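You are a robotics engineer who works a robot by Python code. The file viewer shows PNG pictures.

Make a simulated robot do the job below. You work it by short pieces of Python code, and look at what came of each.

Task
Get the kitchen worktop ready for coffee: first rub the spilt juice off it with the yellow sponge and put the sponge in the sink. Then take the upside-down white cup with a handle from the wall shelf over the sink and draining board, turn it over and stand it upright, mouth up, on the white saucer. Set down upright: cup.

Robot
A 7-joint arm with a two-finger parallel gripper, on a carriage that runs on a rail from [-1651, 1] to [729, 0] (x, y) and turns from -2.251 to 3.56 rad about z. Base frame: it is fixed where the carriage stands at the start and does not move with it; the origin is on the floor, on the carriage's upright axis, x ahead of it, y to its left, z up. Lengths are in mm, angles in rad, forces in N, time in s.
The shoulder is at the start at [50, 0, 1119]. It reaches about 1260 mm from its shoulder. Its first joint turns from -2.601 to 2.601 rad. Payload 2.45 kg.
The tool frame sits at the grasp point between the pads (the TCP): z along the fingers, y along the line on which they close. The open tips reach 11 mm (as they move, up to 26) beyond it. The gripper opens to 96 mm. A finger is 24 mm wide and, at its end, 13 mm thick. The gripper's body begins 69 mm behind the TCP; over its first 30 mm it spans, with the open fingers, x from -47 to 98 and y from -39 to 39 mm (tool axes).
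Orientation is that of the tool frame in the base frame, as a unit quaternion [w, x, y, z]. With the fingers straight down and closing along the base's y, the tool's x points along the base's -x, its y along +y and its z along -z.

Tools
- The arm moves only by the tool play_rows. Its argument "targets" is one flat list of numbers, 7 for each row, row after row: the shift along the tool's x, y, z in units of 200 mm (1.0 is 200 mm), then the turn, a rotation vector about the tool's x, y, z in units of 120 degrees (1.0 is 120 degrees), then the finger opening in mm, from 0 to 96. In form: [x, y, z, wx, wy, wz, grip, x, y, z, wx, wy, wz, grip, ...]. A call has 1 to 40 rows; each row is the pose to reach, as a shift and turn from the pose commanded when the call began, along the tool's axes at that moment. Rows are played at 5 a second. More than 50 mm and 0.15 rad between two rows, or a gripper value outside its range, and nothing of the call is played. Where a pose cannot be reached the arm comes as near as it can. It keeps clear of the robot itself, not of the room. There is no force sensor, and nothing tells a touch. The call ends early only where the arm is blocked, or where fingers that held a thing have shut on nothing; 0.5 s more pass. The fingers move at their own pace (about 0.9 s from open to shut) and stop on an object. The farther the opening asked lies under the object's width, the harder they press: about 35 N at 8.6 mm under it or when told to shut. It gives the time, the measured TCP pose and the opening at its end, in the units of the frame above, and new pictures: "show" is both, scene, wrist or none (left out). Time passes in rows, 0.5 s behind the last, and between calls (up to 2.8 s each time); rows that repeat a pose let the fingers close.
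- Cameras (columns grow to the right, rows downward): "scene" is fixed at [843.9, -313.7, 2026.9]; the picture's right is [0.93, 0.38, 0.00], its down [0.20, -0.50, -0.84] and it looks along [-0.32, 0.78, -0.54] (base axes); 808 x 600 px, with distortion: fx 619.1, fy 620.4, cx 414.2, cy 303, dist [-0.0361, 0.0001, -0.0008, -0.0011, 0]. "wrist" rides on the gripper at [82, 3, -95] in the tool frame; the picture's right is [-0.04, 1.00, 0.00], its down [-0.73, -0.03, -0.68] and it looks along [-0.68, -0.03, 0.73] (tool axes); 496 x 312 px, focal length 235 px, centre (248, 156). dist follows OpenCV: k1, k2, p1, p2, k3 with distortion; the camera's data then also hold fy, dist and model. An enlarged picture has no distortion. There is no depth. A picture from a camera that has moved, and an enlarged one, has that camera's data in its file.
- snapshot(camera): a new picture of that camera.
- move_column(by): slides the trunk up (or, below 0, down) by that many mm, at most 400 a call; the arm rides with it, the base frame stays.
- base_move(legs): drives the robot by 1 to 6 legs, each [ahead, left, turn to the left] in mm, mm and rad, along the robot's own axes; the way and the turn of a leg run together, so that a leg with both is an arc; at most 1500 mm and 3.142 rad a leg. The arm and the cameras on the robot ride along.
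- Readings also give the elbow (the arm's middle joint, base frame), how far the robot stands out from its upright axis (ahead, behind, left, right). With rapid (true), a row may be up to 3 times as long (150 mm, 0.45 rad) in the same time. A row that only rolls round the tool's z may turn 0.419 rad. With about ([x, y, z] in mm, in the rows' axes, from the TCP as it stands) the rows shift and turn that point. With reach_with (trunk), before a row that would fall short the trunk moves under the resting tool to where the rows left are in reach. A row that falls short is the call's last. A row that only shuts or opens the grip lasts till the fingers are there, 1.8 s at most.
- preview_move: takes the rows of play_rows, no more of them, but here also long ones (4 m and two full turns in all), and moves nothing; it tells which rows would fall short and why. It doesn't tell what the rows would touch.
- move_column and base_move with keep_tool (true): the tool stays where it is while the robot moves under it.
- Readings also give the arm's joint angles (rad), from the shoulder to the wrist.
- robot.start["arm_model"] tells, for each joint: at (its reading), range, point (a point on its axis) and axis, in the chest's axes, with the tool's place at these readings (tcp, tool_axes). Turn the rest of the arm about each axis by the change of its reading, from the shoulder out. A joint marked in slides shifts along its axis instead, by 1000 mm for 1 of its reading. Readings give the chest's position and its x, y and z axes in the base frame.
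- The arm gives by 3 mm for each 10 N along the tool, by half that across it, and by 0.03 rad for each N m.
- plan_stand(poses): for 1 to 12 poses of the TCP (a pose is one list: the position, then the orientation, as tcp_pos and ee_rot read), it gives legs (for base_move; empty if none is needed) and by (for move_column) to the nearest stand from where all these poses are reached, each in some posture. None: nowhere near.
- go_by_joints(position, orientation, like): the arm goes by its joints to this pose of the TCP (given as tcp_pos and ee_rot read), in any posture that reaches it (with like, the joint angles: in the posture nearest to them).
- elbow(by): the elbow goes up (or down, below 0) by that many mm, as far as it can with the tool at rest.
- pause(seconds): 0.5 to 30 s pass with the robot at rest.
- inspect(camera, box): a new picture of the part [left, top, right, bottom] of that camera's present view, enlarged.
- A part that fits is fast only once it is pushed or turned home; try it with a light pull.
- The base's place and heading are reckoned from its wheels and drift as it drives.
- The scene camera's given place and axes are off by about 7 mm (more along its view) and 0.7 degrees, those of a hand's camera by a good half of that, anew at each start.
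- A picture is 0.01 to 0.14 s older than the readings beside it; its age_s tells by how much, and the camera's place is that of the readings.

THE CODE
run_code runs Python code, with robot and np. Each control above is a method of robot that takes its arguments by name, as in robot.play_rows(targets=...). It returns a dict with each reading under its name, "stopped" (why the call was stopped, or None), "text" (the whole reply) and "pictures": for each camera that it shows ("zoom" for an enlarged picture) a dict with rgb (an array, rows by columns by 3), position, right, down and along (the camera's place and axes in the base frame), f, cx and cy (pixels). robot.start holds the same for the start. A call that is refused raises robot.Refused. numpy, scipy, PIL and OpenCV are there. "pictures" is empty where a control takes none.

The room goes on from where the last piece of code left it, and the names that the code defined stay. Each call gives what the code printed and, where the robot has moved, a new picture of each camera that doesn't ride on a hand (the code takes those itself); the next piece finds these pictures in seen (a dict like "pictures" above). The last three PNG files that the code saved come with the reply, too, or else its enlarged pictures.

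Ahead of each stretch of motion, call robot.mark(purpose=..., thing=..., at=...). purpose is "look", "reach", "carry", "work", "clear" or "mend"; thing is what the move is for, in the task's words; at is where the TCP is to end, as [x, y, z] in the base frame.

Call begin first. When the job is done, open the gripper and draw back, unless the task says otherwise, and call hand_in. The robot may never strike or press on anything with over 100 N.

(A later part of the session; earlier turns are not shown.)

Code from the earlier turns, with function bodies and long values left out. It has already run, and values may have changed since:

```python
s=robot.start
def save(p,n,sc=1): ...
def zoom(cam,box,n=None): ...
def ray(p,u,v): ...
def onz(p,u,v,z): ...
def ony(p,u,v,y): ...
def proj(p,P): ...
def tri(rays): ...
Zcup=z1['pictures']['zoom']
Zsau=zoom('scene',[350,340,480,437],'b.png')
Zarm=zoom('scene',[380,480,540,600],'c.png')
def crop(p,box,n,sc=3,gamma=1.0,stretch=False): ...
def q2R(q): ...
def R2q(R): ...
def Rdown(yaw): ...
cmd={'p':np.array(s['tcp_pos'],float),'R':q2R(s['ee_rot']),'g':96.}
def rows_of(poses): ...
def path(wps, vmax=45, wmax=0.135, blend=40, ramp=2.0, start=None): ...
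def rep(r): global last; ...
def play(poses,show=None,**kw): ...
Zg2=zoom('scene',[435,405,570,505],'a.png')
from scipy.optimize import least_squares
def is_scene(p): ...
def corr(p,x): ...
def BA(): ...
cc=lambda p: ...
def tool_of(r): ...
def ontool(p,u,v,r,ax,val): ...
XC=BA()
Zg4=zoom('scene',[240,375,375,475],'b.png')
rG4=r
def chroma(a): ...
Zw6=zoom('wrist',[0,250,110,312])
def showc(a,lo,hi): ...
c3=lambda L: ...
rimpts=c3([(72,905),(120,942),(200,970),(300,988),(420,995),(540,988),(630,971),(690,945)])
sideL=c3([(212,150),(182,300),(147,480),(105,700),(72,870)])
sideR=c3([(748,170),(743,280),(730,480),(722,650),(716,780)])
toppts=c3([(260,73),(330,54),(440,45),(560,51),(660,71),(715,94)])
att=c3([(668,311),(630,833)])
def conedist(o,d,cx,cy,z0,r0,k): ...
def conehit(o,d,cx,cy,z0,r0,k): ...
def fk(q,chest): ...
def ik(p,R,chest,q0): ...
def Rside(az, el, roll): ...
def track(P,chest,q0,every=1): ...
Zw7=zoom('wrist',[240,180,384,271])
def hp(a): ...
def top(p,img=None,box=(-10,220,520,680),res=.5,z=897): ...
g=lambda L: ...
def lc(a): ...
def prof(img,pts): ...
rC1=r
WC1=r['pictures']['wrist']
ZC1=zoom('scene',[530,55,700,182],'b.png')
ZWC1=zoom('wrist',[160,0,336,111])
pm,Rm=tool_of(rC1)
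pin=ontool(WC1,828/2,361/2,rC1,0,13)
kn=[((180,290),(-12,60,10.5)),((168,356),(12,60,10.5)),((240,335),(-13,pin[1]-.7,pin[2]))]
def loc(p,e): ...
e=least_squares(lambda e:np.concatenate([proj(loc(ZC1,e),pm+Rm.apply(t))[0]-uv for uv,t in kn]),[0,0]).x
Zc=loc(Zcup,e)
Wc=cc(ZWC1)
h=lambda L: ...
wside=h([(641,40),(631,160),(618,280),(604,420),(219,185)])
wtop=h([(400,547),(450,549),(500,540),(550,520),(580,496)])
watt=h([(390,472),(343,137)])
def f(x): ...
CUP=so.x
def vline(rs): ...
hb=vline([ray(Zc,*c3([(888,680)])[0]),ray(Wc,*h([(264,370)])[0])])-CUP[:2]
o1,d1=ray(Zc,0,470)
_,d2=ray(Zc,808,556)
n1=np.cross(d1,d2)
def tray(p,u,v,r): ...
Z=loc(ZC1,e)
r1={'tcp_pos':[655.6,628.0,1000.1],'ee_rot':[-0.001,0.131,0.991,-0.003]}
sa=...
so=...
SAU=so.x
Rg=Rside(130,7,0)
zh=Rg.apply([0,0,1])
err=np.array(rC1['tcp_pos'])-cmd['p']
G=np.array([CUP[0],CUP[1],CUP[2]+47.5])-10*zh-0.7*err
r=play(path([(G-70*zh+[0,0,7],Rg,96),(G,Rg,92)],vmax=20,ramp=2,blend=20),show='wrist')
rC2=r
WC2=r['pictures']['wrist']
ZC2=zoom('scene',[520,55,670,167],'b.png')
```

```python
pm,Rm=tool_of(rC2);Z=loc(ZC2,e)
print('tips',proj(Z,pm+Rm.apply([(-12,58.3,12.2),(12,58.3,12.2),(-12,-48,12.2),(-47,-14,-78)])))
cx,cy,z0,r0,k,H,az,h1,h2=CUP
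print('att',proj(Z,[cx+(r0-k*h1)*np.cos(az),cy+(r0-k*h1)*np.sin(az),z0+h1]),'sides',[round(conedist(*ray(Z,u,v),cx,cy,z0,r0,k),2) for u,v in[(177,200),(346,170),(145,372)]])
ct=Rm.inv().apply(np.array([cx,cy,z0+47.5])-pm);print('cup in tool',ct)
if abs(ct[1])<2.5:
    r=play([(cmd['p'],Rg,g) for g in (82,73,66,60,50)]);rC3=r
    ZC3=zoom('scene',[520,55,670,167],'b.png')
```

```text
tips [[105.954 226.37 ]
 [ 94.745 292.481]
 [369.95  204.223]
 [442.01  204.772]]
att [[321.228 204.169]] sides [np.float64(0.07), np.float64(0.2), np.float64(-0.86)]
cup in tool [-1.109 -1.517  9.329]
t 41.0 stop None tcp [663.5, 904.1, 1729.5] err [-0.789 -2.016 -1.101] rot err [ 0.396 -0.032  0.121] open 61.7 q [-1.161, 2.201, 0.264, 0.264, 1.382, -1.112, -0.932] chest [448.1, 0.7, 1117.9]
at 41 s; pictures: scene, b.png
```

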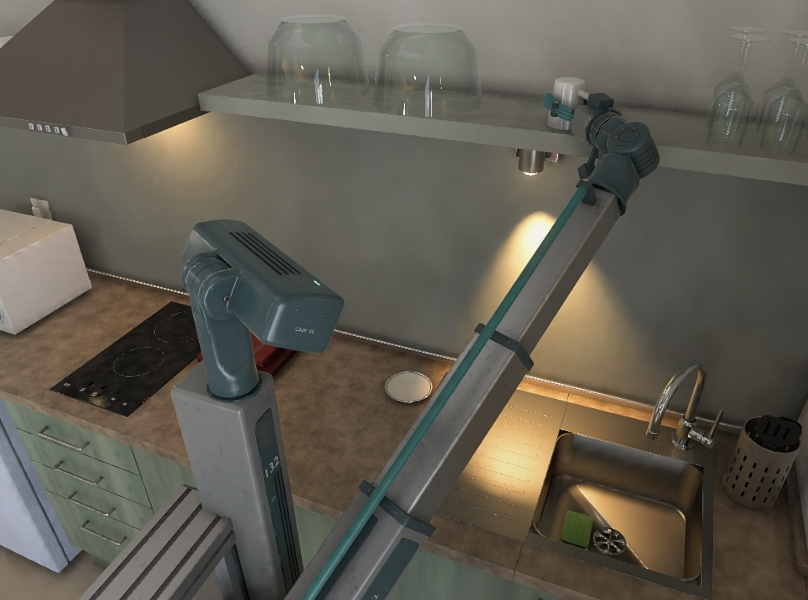

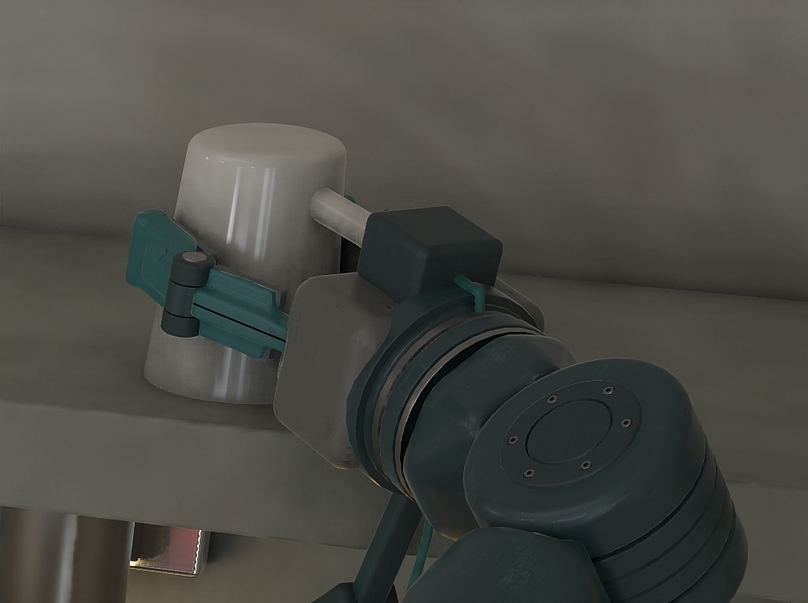

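```python
pm,Rm=tool_of(rC3)
base_t=Rm.inv().apply(np.array([cx,cy,z0+H])-pm);base_t[1]=0;ax_t=Rm.inv().apply([0,0,-1.])
Rp=Rside(60,-7.3,-180);print('base in tool',base_t,'cup axis at saucer',Rp.apply(ax_t))
PL=np.array([319,923,902.])-Rp.apply(base_t);print('place tcp',PL)
G0=cmd['p'].copy();HOV=PL+[0,0,40]
wps=[(G0+[2,-14,17],Rg,50),((655,765,1748),Rg,50)]
B=np.array([(655,765,1748),(640,640,1640),(330,860,1350),HOV+[0,0,45]],float)
for u in np.linspace(0,1,13)[1:]:
    p=(1-u)**3*B[0]+3*u*(1-u)**2*B[1]+3*u*u*(1-u)*B[2]+u**3*B[3]
    wps.append((p,Rside(130-70*min(1,u*1.2),7-14.3*min(1,u*1.5),-180*u),50))
wps.append((HOV,Rp,50))
Pk=path(wps,vmax=44,wmax=.135,blend=30,ramp=3.5)
Q=track(Pk,np.array(rC3['chest position']),rC3['joint angles'])
for (p,R,g),q in zip(Pk,Q): print(np.round(p),np.round(q,2))
print(len(Pk),robot.preview_move(targets=rows_of(Pk))['text'])
```

```text
base in tool [-38.573   0.     14.181] cup axis at saucer [ 0.004 -0.002  1.   ]
place tcp [314.417 915.063 942.063]
[ 665.  902. 1735.] [-1.18  2.21  0.27  0.27  1.37 -1.11 -0.92]
[ 666.  889. 1746.] [-1.17  2.22  0.26  0.26  1.37 -1.12 -0.9 ]
[ 663.  859. 1748.] [-1.16  2.24  0.25  0.25  1.37 -1.14 -0.88]
[ 660.  818. 1748.] [-1.14  2.27  0.24  0.24  1.37 -1.16 -0.86]
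[ 656.  778. 1747.] [-1.12  2.3   0.22  0.22  1.38 -1.17 -0.83]
[ 652.  757. 1738.] [-1.12  2.31  0.21  0.21  1.33 -1.16 -0.89]
[ 648.  747. 1725.] [-1.12  2.32  0.2   0.2   1.27 -1.13 -0.98]
[ 642.  739. 1710.] [-1.14  2.33  0.19  0.19  1.21 -1.1  -1.06]
[ 633.  733. 1693.] [-1.16  2.33  0.18  0.18  1.13 -1.06 -1.15]
[ 623.  729. 1676.] [-1.18  2.33  0.17  0.17  1.05 -1.02 -1.23]
[ 611.  728. 1657.] [-1.22  2.33  0.16  0.16  0.96 -0.98 -1.3 ]
[ 599.  729. 1637.] [-1.25  2.32  0.15  0.15  0.87 -0.93 -1.37]
[ 584.  731. 1615.] [-1.3   2.31  0.14  0.14  0.75 -0.88 -1.42]
[ 568.  735. 1592.] [-1.35  2.29  0.13  0.13  0.63 -0.83 -1.47]
[ 552.  741. 1568.] [-1.4   2.27  0.12  0.12  0.5  -0.78 -1.5 ]
[ 535.  748. 1543.] [-1.46  2.25  0.11  0.11  0.35 -0.74 -1.52]
[ 517.  756. 1516.] [-1.51  2.22  0.11  0.11  0.19 -0.7  -1.51]
[ 498.  766. 1488.] [-1.57  2.18  0.1   0.1   0.01 -0.67 -1.5 ]
[ 480.  776. 1459.] [-1.62  2.14  0.1   0.1  -0.17 -0.65 -1.46]
[ 461.  787. 1429.] [-1.68  2.09  0.1   0.1  -0.36 -0.64 -1.42]
[ 442.  799. 1398.] [-1.73  2.04  0.1   0.1  -0.54 -0.65 -1.37]
[ 424.  811. 1366.] [-1.77  1.99  0.11  0.11 -0.71 -0.67 -1.33]
[ 406.  824. 1333.] [-1.81  1.94  0.11  0.11 -0.86 -0.71 -1.3 ]
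[ 390.  837. 1298.] [-1.85  1.88  0.12  0.12 -1.   -0.75 -1.28]
[ 374.  850. 1264.] [-1.88  1.82  0.12  0.12 -1.12 -0.79 -1.27]
[ 360.  862. 1228.] [-1.91  1.76  0.13  0.13 -1.21 -0.85 -1.28]
[ 347.  874. 1191.] [-1.93  1.71  0.14  0.14 -1.3  -0.91 -1.3 ]
[ 336.  885. 1153.] [-1.94  1.65  0.15  0.15 -1.34 -0.91 -1.36]
[ 326.  896. 1114.] [-1.95  1.6   0.15  0.15 -1.38 -0.91 -1.42]
[ 320.  905. 1074.] [-1.95  1.55  0.16  0.16 -1.43 -0.9  -1.49]
[ 316.  913. 1036.] [-1.95  1.5   0.16  0.16 -1.46 -0.9  -1.55]
[ 314.  915. 1006.] [-1.95  1.46  0.16  0.16 -1.49 -0.9  -1.54]
[314. 915. 988.] [-1.95  1.44  0.17  0.17 -1.51 -0.9  -1.51]
[314. 915. 982.] [-1.95  1.43  0.17  0.17 -1.52 -0.9  -1.5 ]
34 would fall short: row 21, 22, 23, 24, 25, 26, 27, 28, 29, 30, 31, 32, 33, 34 (row 21: the arm would meet the robot's body; short by 24.0 mm and 0.087 rad; no clear posture reaches the last pose from here; with reach_with the robot looks for a place from which the rows are in reach)
at 41 s; pictures: scene
```

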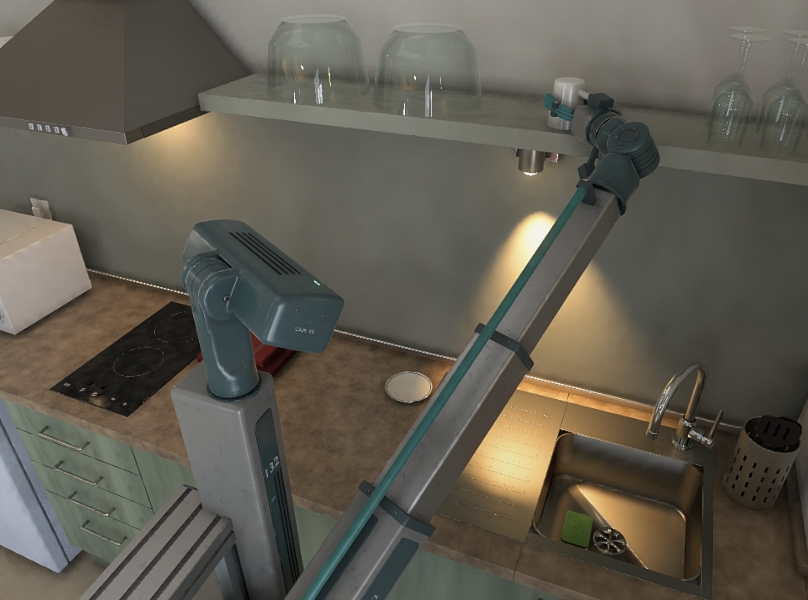

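```python
def along_axis(p,u,v,r,q1):
    pm_,Rm_=tool_of(r);c=pm_+Rm_.apply([0,0,-216.6]);a=np.array([np.sin(-q1),-np.cos(-q1),0])
    X,res=tri([ray(cc(p),u,v),(c,a)]);return round(float(np.dot(X-c,a)),1),np.round(res,1)
print('cap',along_axis(Zg2,497,40,r1,-.803),along_axis(Zg4,413,64,rG4,-1.36),along_axis(Zarm,512,500,s,-.386))
Rp=Rside(132,-7.3,180);print('cup axis at saucer',Rp.apply(ax_t))
PL=np.array([319,923,902.])-Rp.apply(base_t);print('place tcp',PL);HOV=PL+[0,0,40]
wps=[(G0+[2,-14,17],Rg,50),((655,765,1748),Rg,50)]
B=np.array([(655,765,1748),(640,640,1640),(340,860,1350),HOV+[0,0,45]],float)
for u in np.linspace(0,1,13)[1:]:
    p=(1-u)**3*B[0]+3*u*(1-u)**2*B[1]+3*u*u*(1-u)*B[2]+u**3*B[3]
    wps.append((p,Rside(130+2*u,7-14.3*min(1,u*1.5),180*u),50))
wps.append((HOV,Rp,50))
Pk=path(wps,vmax=44,wmax=.135,blend=30,ramp=3.5)
Q=track(Pk,np.array(rC3['chest position']),rC3['joint angles'])
for (p,R,g),q in list(zip(Pk,Q))[::2]: print(np.round(p),np.round(q,2))
print(len(Pk),robot.preview_move(targets=rows_of(Pk+[(PL+[-8,0,-4],Rp,50),(PL-100*Rp.apply([0,0,1])+[0,0,20],Rp,90)]))['text'])
```

```text
cap (44.9, array([0.5, 0.5])) (47.4, array([2., 2.])) (46.2, array([0.7, 0.7]))
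cup axis at saucer [0.003 0.003 1.   ]
place tcp [325.133 916.189 942.063]
[ 665.  902. 1735.] [-1.18  2.21  0.27  0.27  1.37 -1.11 -0.92]
[ 663.  859. 1748.] [-1.16  2.24  0.25  0.25  1.37 -1.14 -0.88]
[ 656.  777. 1747.] [-1.12  2.3   0.22  0.22  1.38 -1.18 -0.83]
[ 646.  744. 1721.] [-1.11  2.3   0.2   0.2   1.36 -1.2  -0.59]
[ 628.  731. 1684.] [-1.13  2.29  0.19  0.19  1.33 -1.21 -0.33]
[ 602.  728. 1640.] [-1.16  2.27  0.17  0.17  1.29 -1.21 -0.07]
[ 570.  735. 1591.] [-1.21  2.23  0.16  0.16  1.25 -1.18  0.17]
[ 534.  750. 1536.] [-1.28  2.18  0.14  0.14  1.2  -1.13  0.4 ]
[ 495.  770. 1476.] [-1.35  2.11  0.13  0.13  1.16 -1.08  0.63]
[ 456.  794. 1411.] [-1.41  2.03  0.13  0.13  1.13 -1.01  0.85]
[ 419.  821. 1342.] [-1.48  1.93  0.12  0.12  1.11 -0.94  1.06]
[ 385.  848. 1269.] [-1.53  1.83  0.12  0.12  1.16 -0.85  1.22]
[ 357.  874. 1193.] [-1.57  1.71  0.13  0.13  1.23 -0.78  1.36]
[ 337.  896. 1115.] [-1.6   1.6   0.14  0.14  1.34 -0.72  1.48]
[ 326.  914. 1036.] [-1.61  1.5   0.15  0.15  1.46 -0.69  1.58]
[325. 916. 988.] [-1.61  1.44  0.15  0.15  1.53 -0.69  1.51]
32 every row is in reach
at 41 s; pictures: scene
```

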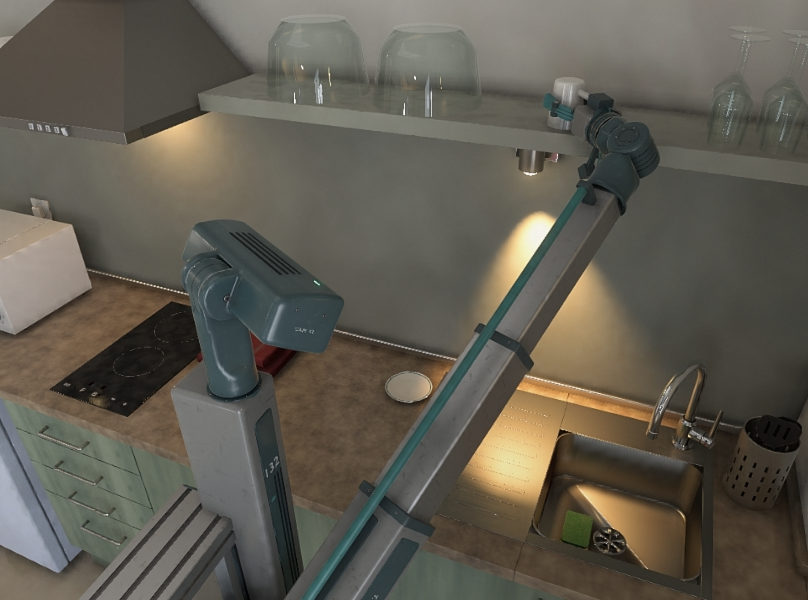

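```python
robot.mark(purpose='carry',thing='white cup',at=[float(x) for x in PL])
r=play(Pk,show='wrist');rH=r
WH=r['pictures']['wrist'];save(WH,'a.png',2)
ZH=zoom('scene',[360,325,495,425],'b.png')
```

```text
t 47.9 stop None tcp [324.6, 918.7, 981.4] err [-0.533  2.511 -0.663] rot err [ 0.023 -0.256  0.08 ] open 61.7 q [-1.59, 1.428, 0.154, 0.154, 1.541, -0.691, 1.497] chest [448.0, 0.9, 1117.9]
at 48 s; pictures: scene, a.png, b.png
```

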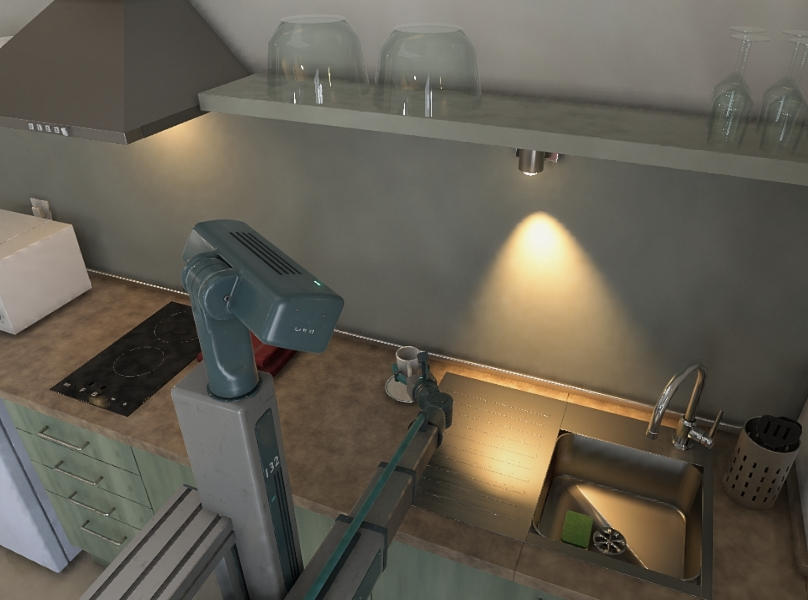

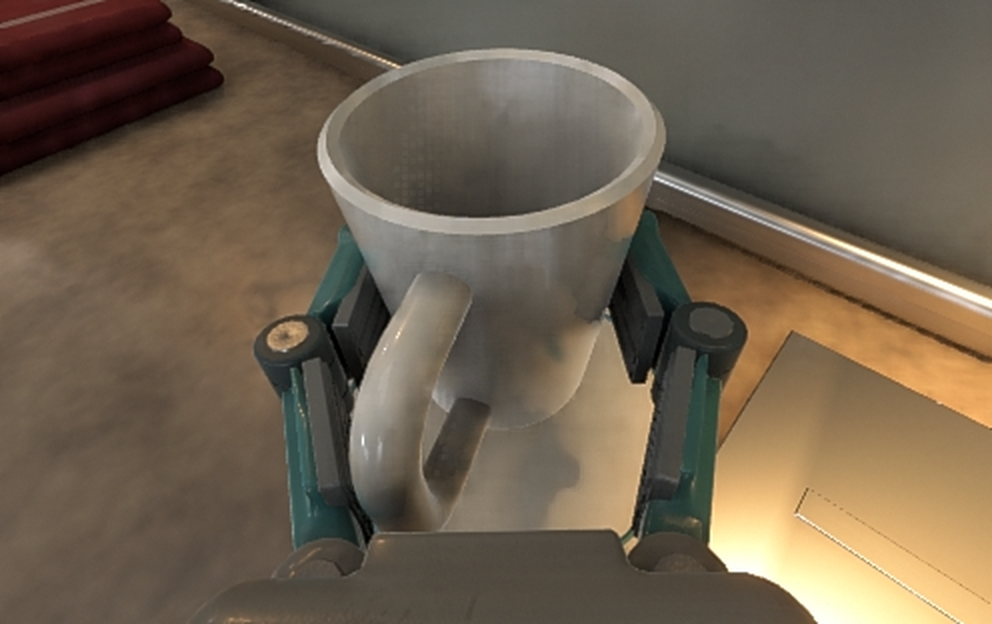

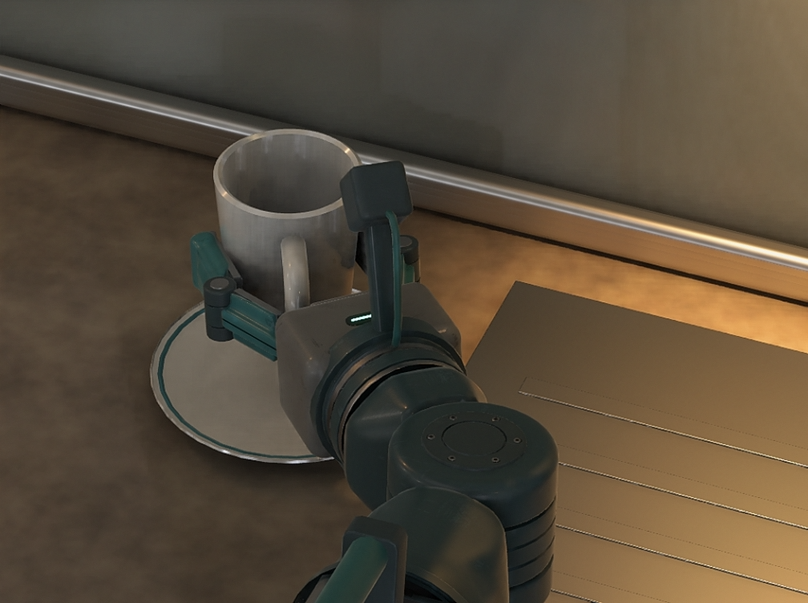

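```python
pm,Rm=tool_of(rH);Wc=cc(WH);Z=cc(ZH)
print('board corner',onz(Wc,*h([(792,331)])[0],898.7),onz(Z,517,282,898.7),'rib',onz(Wc,*h([(796,514)])[0],899.7),onz(Z,519,393,899.7))
rimw=h([(318,150),(335,107),(400,66),(500,48),(590,62),(648,100),(666,140),(650,180),(580,219),(480,234),(390,221),(335,188)])
rims=[(213,175),(228,147),(260,132),(295,128),(330,136),(355,153),(230,204),(280,219),(320,213)]
print('expected mouth',pm+Rm.apply(base_t+ax_t*H),'base',pm+Rm.apply(base_t))
def f(x):
    n=np.array([x[3],x[4],1.]);n/=np.linalg.norm(n);res=[]
    for u,v in rimw:
        o,d=ray(Wc,u,v);res.append(np.linalg.norm(o+d*np.dot(x[:3]-o,n)/np.dot(d,n)-x[:3])-r0)
    c=x[:3]-n*(H-3)
    for u,v in h([(500,430),(540,421),(570,398)]):
        o,d=ray(Wc,u,v);res.append(np.linalg.norm(o+d*np.dot(c-o,n)/np.dot(d,n)-c)-(r0-k*(H-3)))
    return res
so=least_squares(f,[319,923,1027,0,0]);print('mouth wrist',so.x[:3],'tilt',np.degrees(so.x[3:]),np.round(so.fun,1))
for z in (1024,1027):
    print('mouth scene',z,least_squares(lambda x:[np.linalg.norm(onz(Z,u,v,z)[:2]-x[:2])-x[2] for u,v in rims],[319,923,34]).x)
print('saucer edge in wrist',[ (onz(Wc,u,v,911.7),np.linalg.norm(onz(Wc,u,v,911.7)[:2]-SAU[:2])) for u,v in h([(607,311),(633,541),(352,383)])])
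ZWH=zoom('wrist',[150,135,390,286]);save(ZWH,'a.png',2)
```

```text
board corner [ 389.814 1046.049  898.7  ] [ 390.882 1038.09   898.7  ] rib [420.492 965.151 899.7  ] [420.439 959.22  899.7  ]
expected mouth [ 318.547  925.781 1026.49 ] base [318.637 925.519 941.313]
mouth wrist [ 319.336  926.068 1028.055] tilt [ 0.742 -0.113] [-0.2 -0.2 -0.1  0.5 -0.  -0.9 -0.1  0.4 -0.1 -0.2  0.  -0.   0.2  0.1
  0.2]
mouth scene 1024 [318.816 922.34   33.863]
mouth scene 1027 [320.385 918.65   33.762]
saucer edge in wrist [(array([323.095, 991.658, 911.7  ]), np.float64(69.86988896809672)), (array([382.4  , 916.173, 911.7  ]), np.float64(61.492888415576346)), (array([265.118, 892.98 , 911.7  ]), np.float64(63.03131818526387))]
at 48 s; pictures: a.png
```

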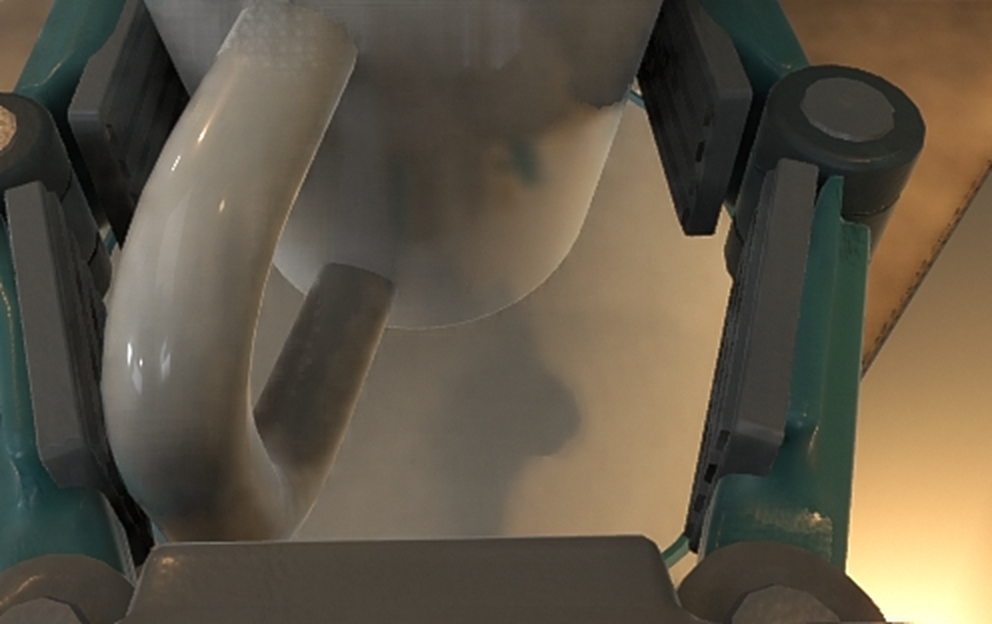

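```python
T1=cmd['p']+[2,2,-41]
robot.mark(purpose='carry',thing='white cup',at=[float(x) for x in T1])
p0=cmd['p'].copy()
r=play([(p0+(T1-p0)*u,Rp,50) for u in (.12,.38,.62,.79,.9,.96,1)],show='wrist');rD=r
WD=r['pictures']['wrist'];save(WD,'a.png',2)
ZD=zoom('scene',[360,325,495,425],'b.png')
ZWD=zoom('wrist',[150,135,390,286]);save(ZWD,'c.png',2)
```

```text
t 49.5 stop None tcp [328.4, 919.0, 949.9] err [1.267 0.811 8.837] rot err [0.338 0.052 0.112] open 61.7 q [-1.587, 1.382, 0.157, 0.157, 1.606, -0.696, 1.419] chest [448.4, -0.2, 1120.2]
at 49 s; pictures: scene, a.png, b.png, c.png
```

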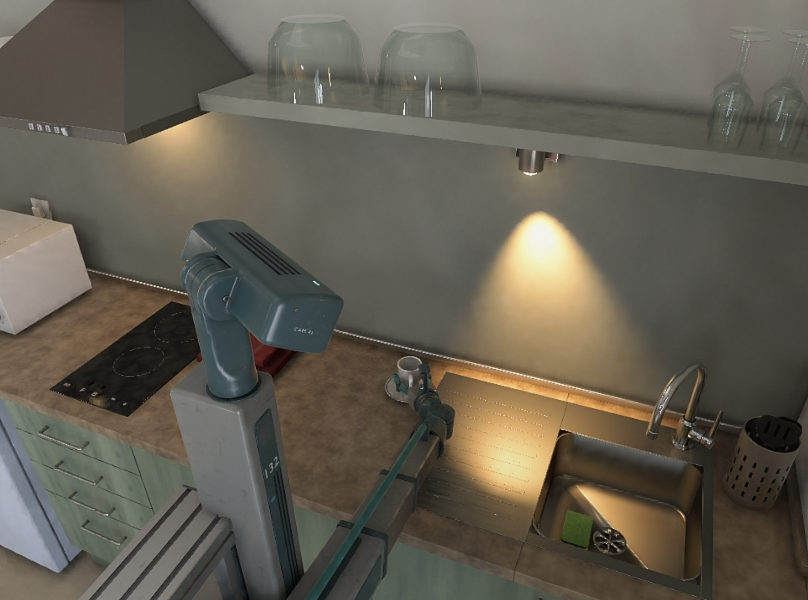

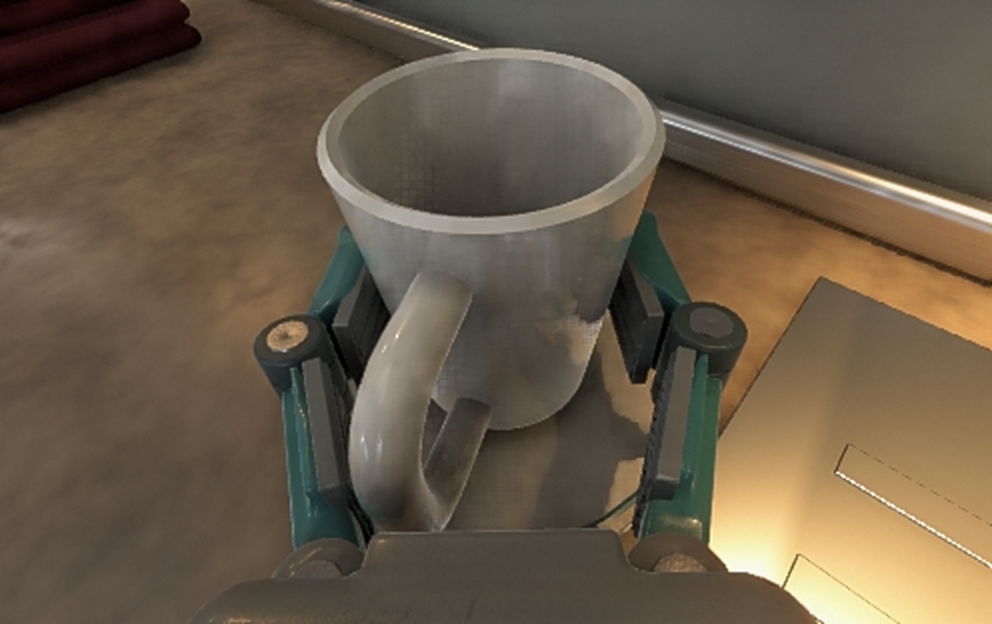

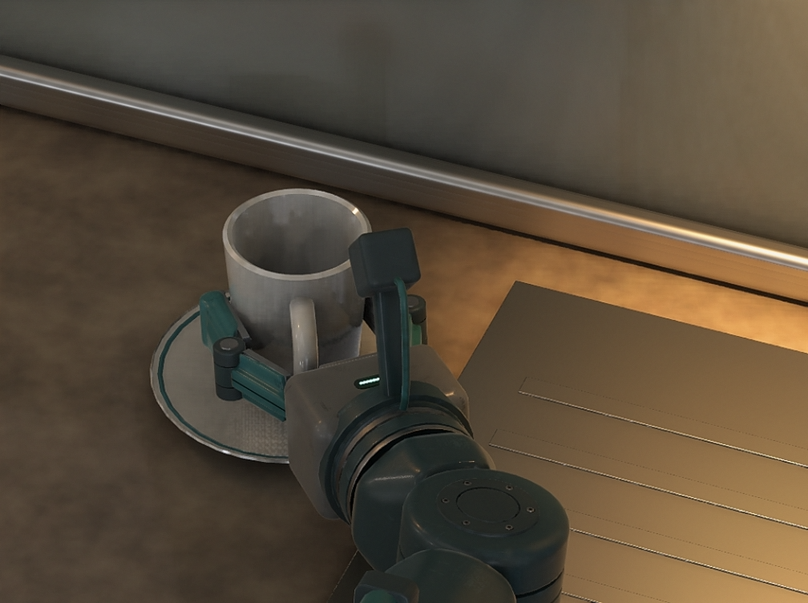

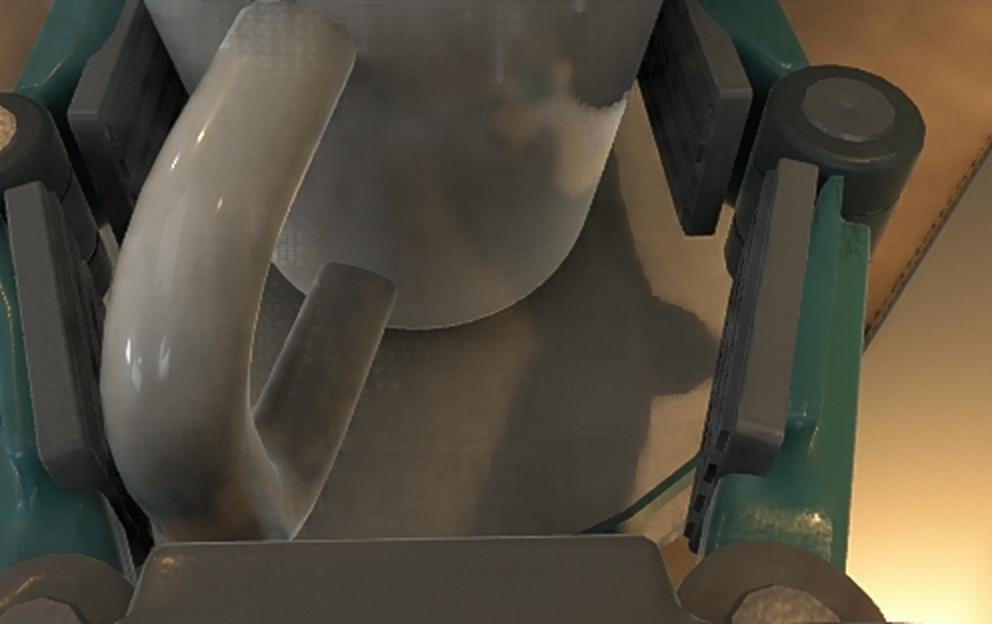

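```python
print(rH['text']);print(rD['text'])
sn=robot.snapshot(camera='wrist');print(sn['text'],sn['pictures']['wrist']['position'],WD['position'],ZWD['position'],WH['position'])
for r_ in (rC3,rH,rD):
    Ax=np.array(r_['chest axes']).T;p,R=fk(r_['joint angles'],np.zeros(3));print(Ax@p+r_['chest position']-np.array(r_['tcp_pos']))
print('ik',ik(T1,Rp,np.array(rH['chest position']),rH['joint angles']),ik(p0,Rp,np.array(rH['chest position']),rH['joint angles']))
print(tri([ray(cc(WH),*h([(792,331)])[0]),ray(cc(WD),*h([(821,277)])[0])]),tri([ray(cc(WH),*h([(796,514)])[0]),ray(cc(WD),*h([(836,471)])[0])]))
print(onz(cc(WD),*h([(821,277)])[0],898.7),onz(cc(WD),*h([(836,471)])[0],899.7))
zoom('scene',[350,380,510,530],'a.png');save(sn['pictures']['wrist'],'b.png',2)
```

```text
time_s: 47.9
tcp_pos: [324.6, 918.7, 981.4]
ee_rot: [-0.602, 0.304, 0.687, 0.269]
opening: 61.7
joint angles: [-1.59, 1.428, 0.154, 0.154, 1.541, -0.691, 1.497]
elbow: [471.9, 661.2, 1022.8]
joints allow a turn about the tool's z of: [1.396, -4.363]
trunk travel left (down, up): [-624.0, 86.0]
robot x, y, heading: [446.6, 3.6, 0.021]
stands out: [493.0, 2311.0, 967.0, 219.0]
chest position: [448.0, 0.9, 1117.9]
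chest axes: [[0.9998, 0.0193, 0.0], [-0.0193, 0.9998, -0.0002], [0.0, 0.0002, 1.0]]
time_s: 49.5
tcp_pos: [328.4, 919.0, 949.9]
ee_rot: [-0.605, 0.303, 0.685, 0.27]
opening: 61.7
joint angles: [-1.587, 1.382, 0.157, 0.157, 1.606, -0.696, 1.419]
elbow: [475.0, 661.9, 992.8]
joints allow a turn about the tool's z of: [1.571, -4.363]
trunk travel left (down, up): [-624.0, 86.0]
robot x, y, heading: [446.6, 3.6, 0.021]
stands out: [493.0, 2311.0, 968.0, 219.0]
chest position: [448.4, -0.2, 1120.2]
chest axes: [[0.9998, 0.0193, -0.0001], [-0.0193, 0.9998, 0.0011], [0.0001, -0.001, 1.0]]
taken [ 387.2  860.3 1040.8] [ 387.2  860.3 1040.8] [ 387.2  860.3 1040.8] [ 383.4  859.7 1076.3]
[-0.266 -0.241 -2.247]
[-0.014  1.96  -0.758]
[-1.468  0.868 -0.286]
ik [-1.607  1.376  0.156  0.156  1.606 -0.691  1.419] [-1.609  1.428  0.152  0.152  1.543 -0.688  1.501]
(array([ 389.609, 1046.868,  897.87 ]), [0.2472729093178479, 0.24727290931788087]) (array([419.681, 964.296, 901.212]), [0.46684937624176154, 0.46684937624183676])
[ 389.337 1045.733  898.7  ] [419.584 965.439 899.7  ]
at 49 s; pictures: a.png, b.png
```

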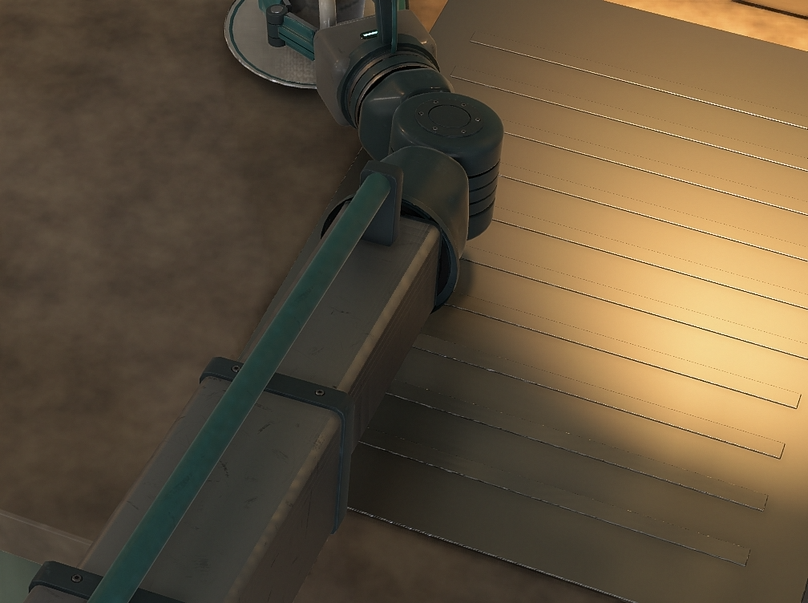

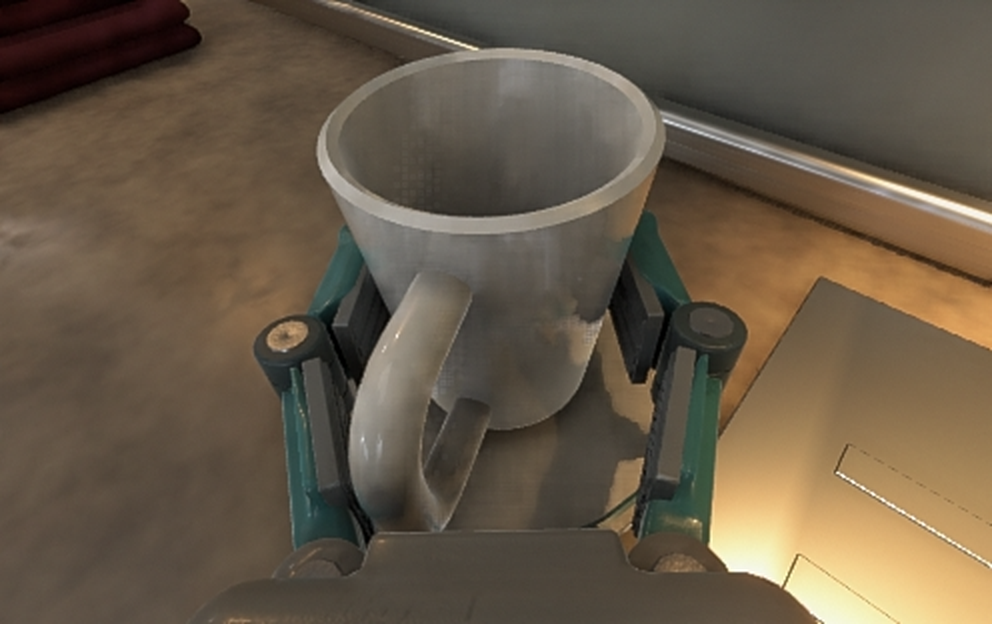

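```python
T2=T1+[0,0,4.5];bk=-Rp.apply([0,0,1])
E=T2+bk*190+[0,0,70]
robot.mark(purpose='clear',thing='white cup',at=[float(x) for x in E])
P=[(T2,Rp,50),(T2,Rp,90)]
P+=path([(T2+bk*95+[0,0,8],Rp,90),(E,Rp,90)],start=P[-1],vmax=35,ramp=3)
r=play(P,show='wrist');rE=r
WE=r['pictures']['wrist'];save(WE,'a.png',2)
ZE=zoom('scene',[350,330,480,427],'b.png')
zoom('scene',[510,420,720,590],'c.png');
```

```text
t 52.7 stop None tcp [454.2, 779.9, 1039.0] err [ 0.963  1.764 -0.705] rot err [ 0.02  -0.077 -0.003] open 90.1 q [-1.393, 1.489, 0.084, 0.084, 1.473, -0.887, 1.567] chest [448.9, 0.2, 1119.3]
at 53 s; pictures: scene, a.png, b.png, c.png
```

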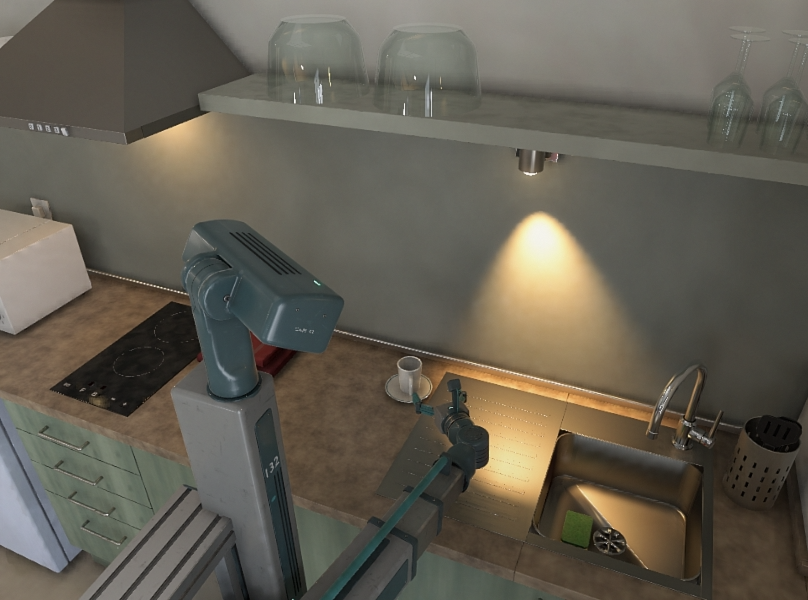

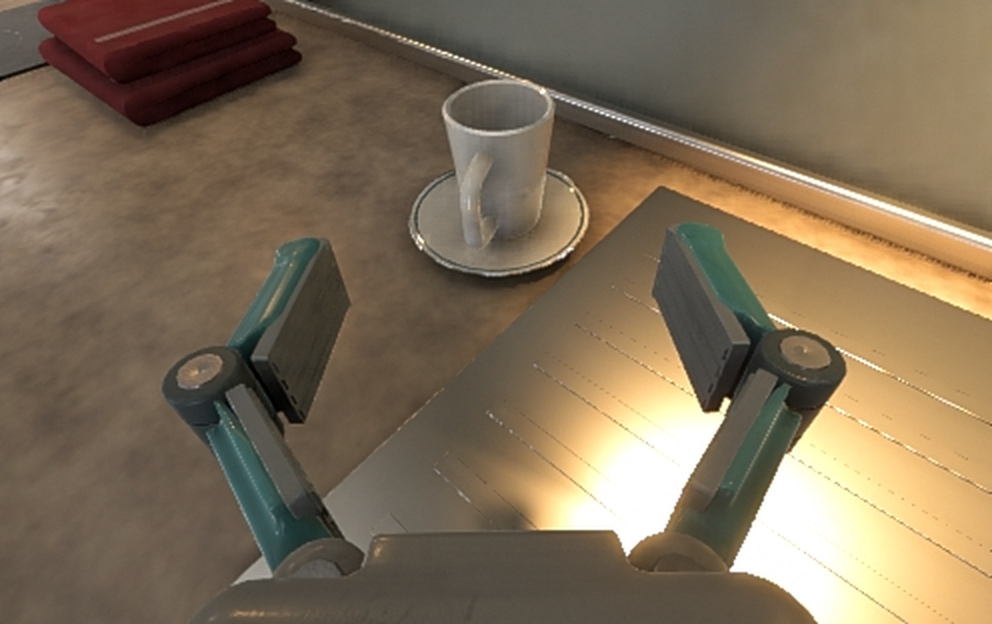

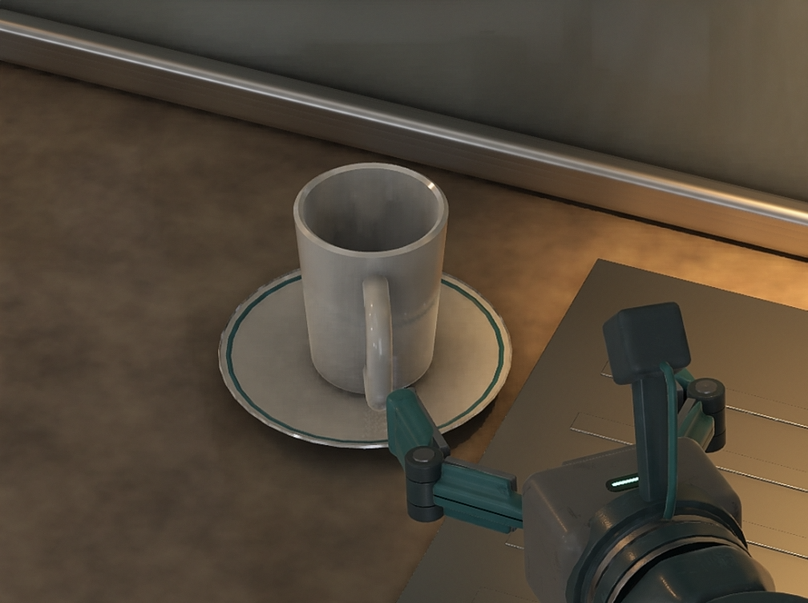

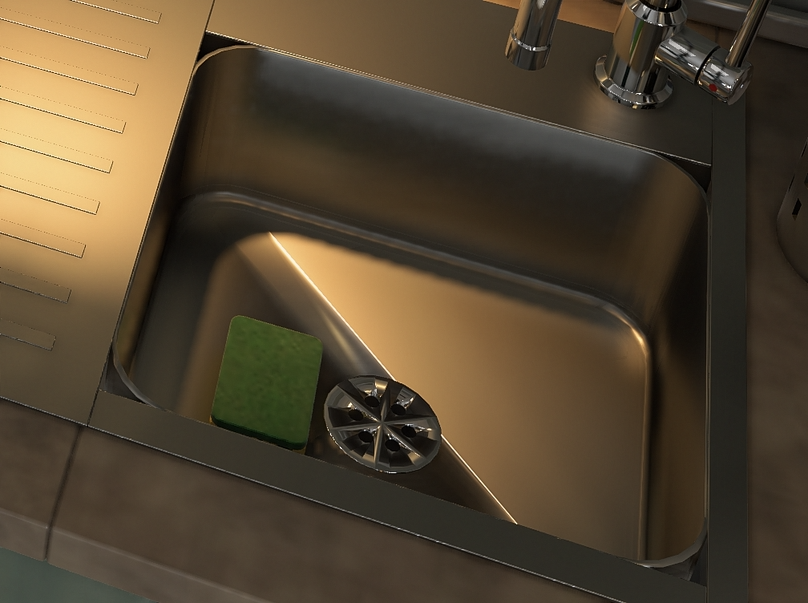

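Request:
hand_in()

```text
Handed in.
```

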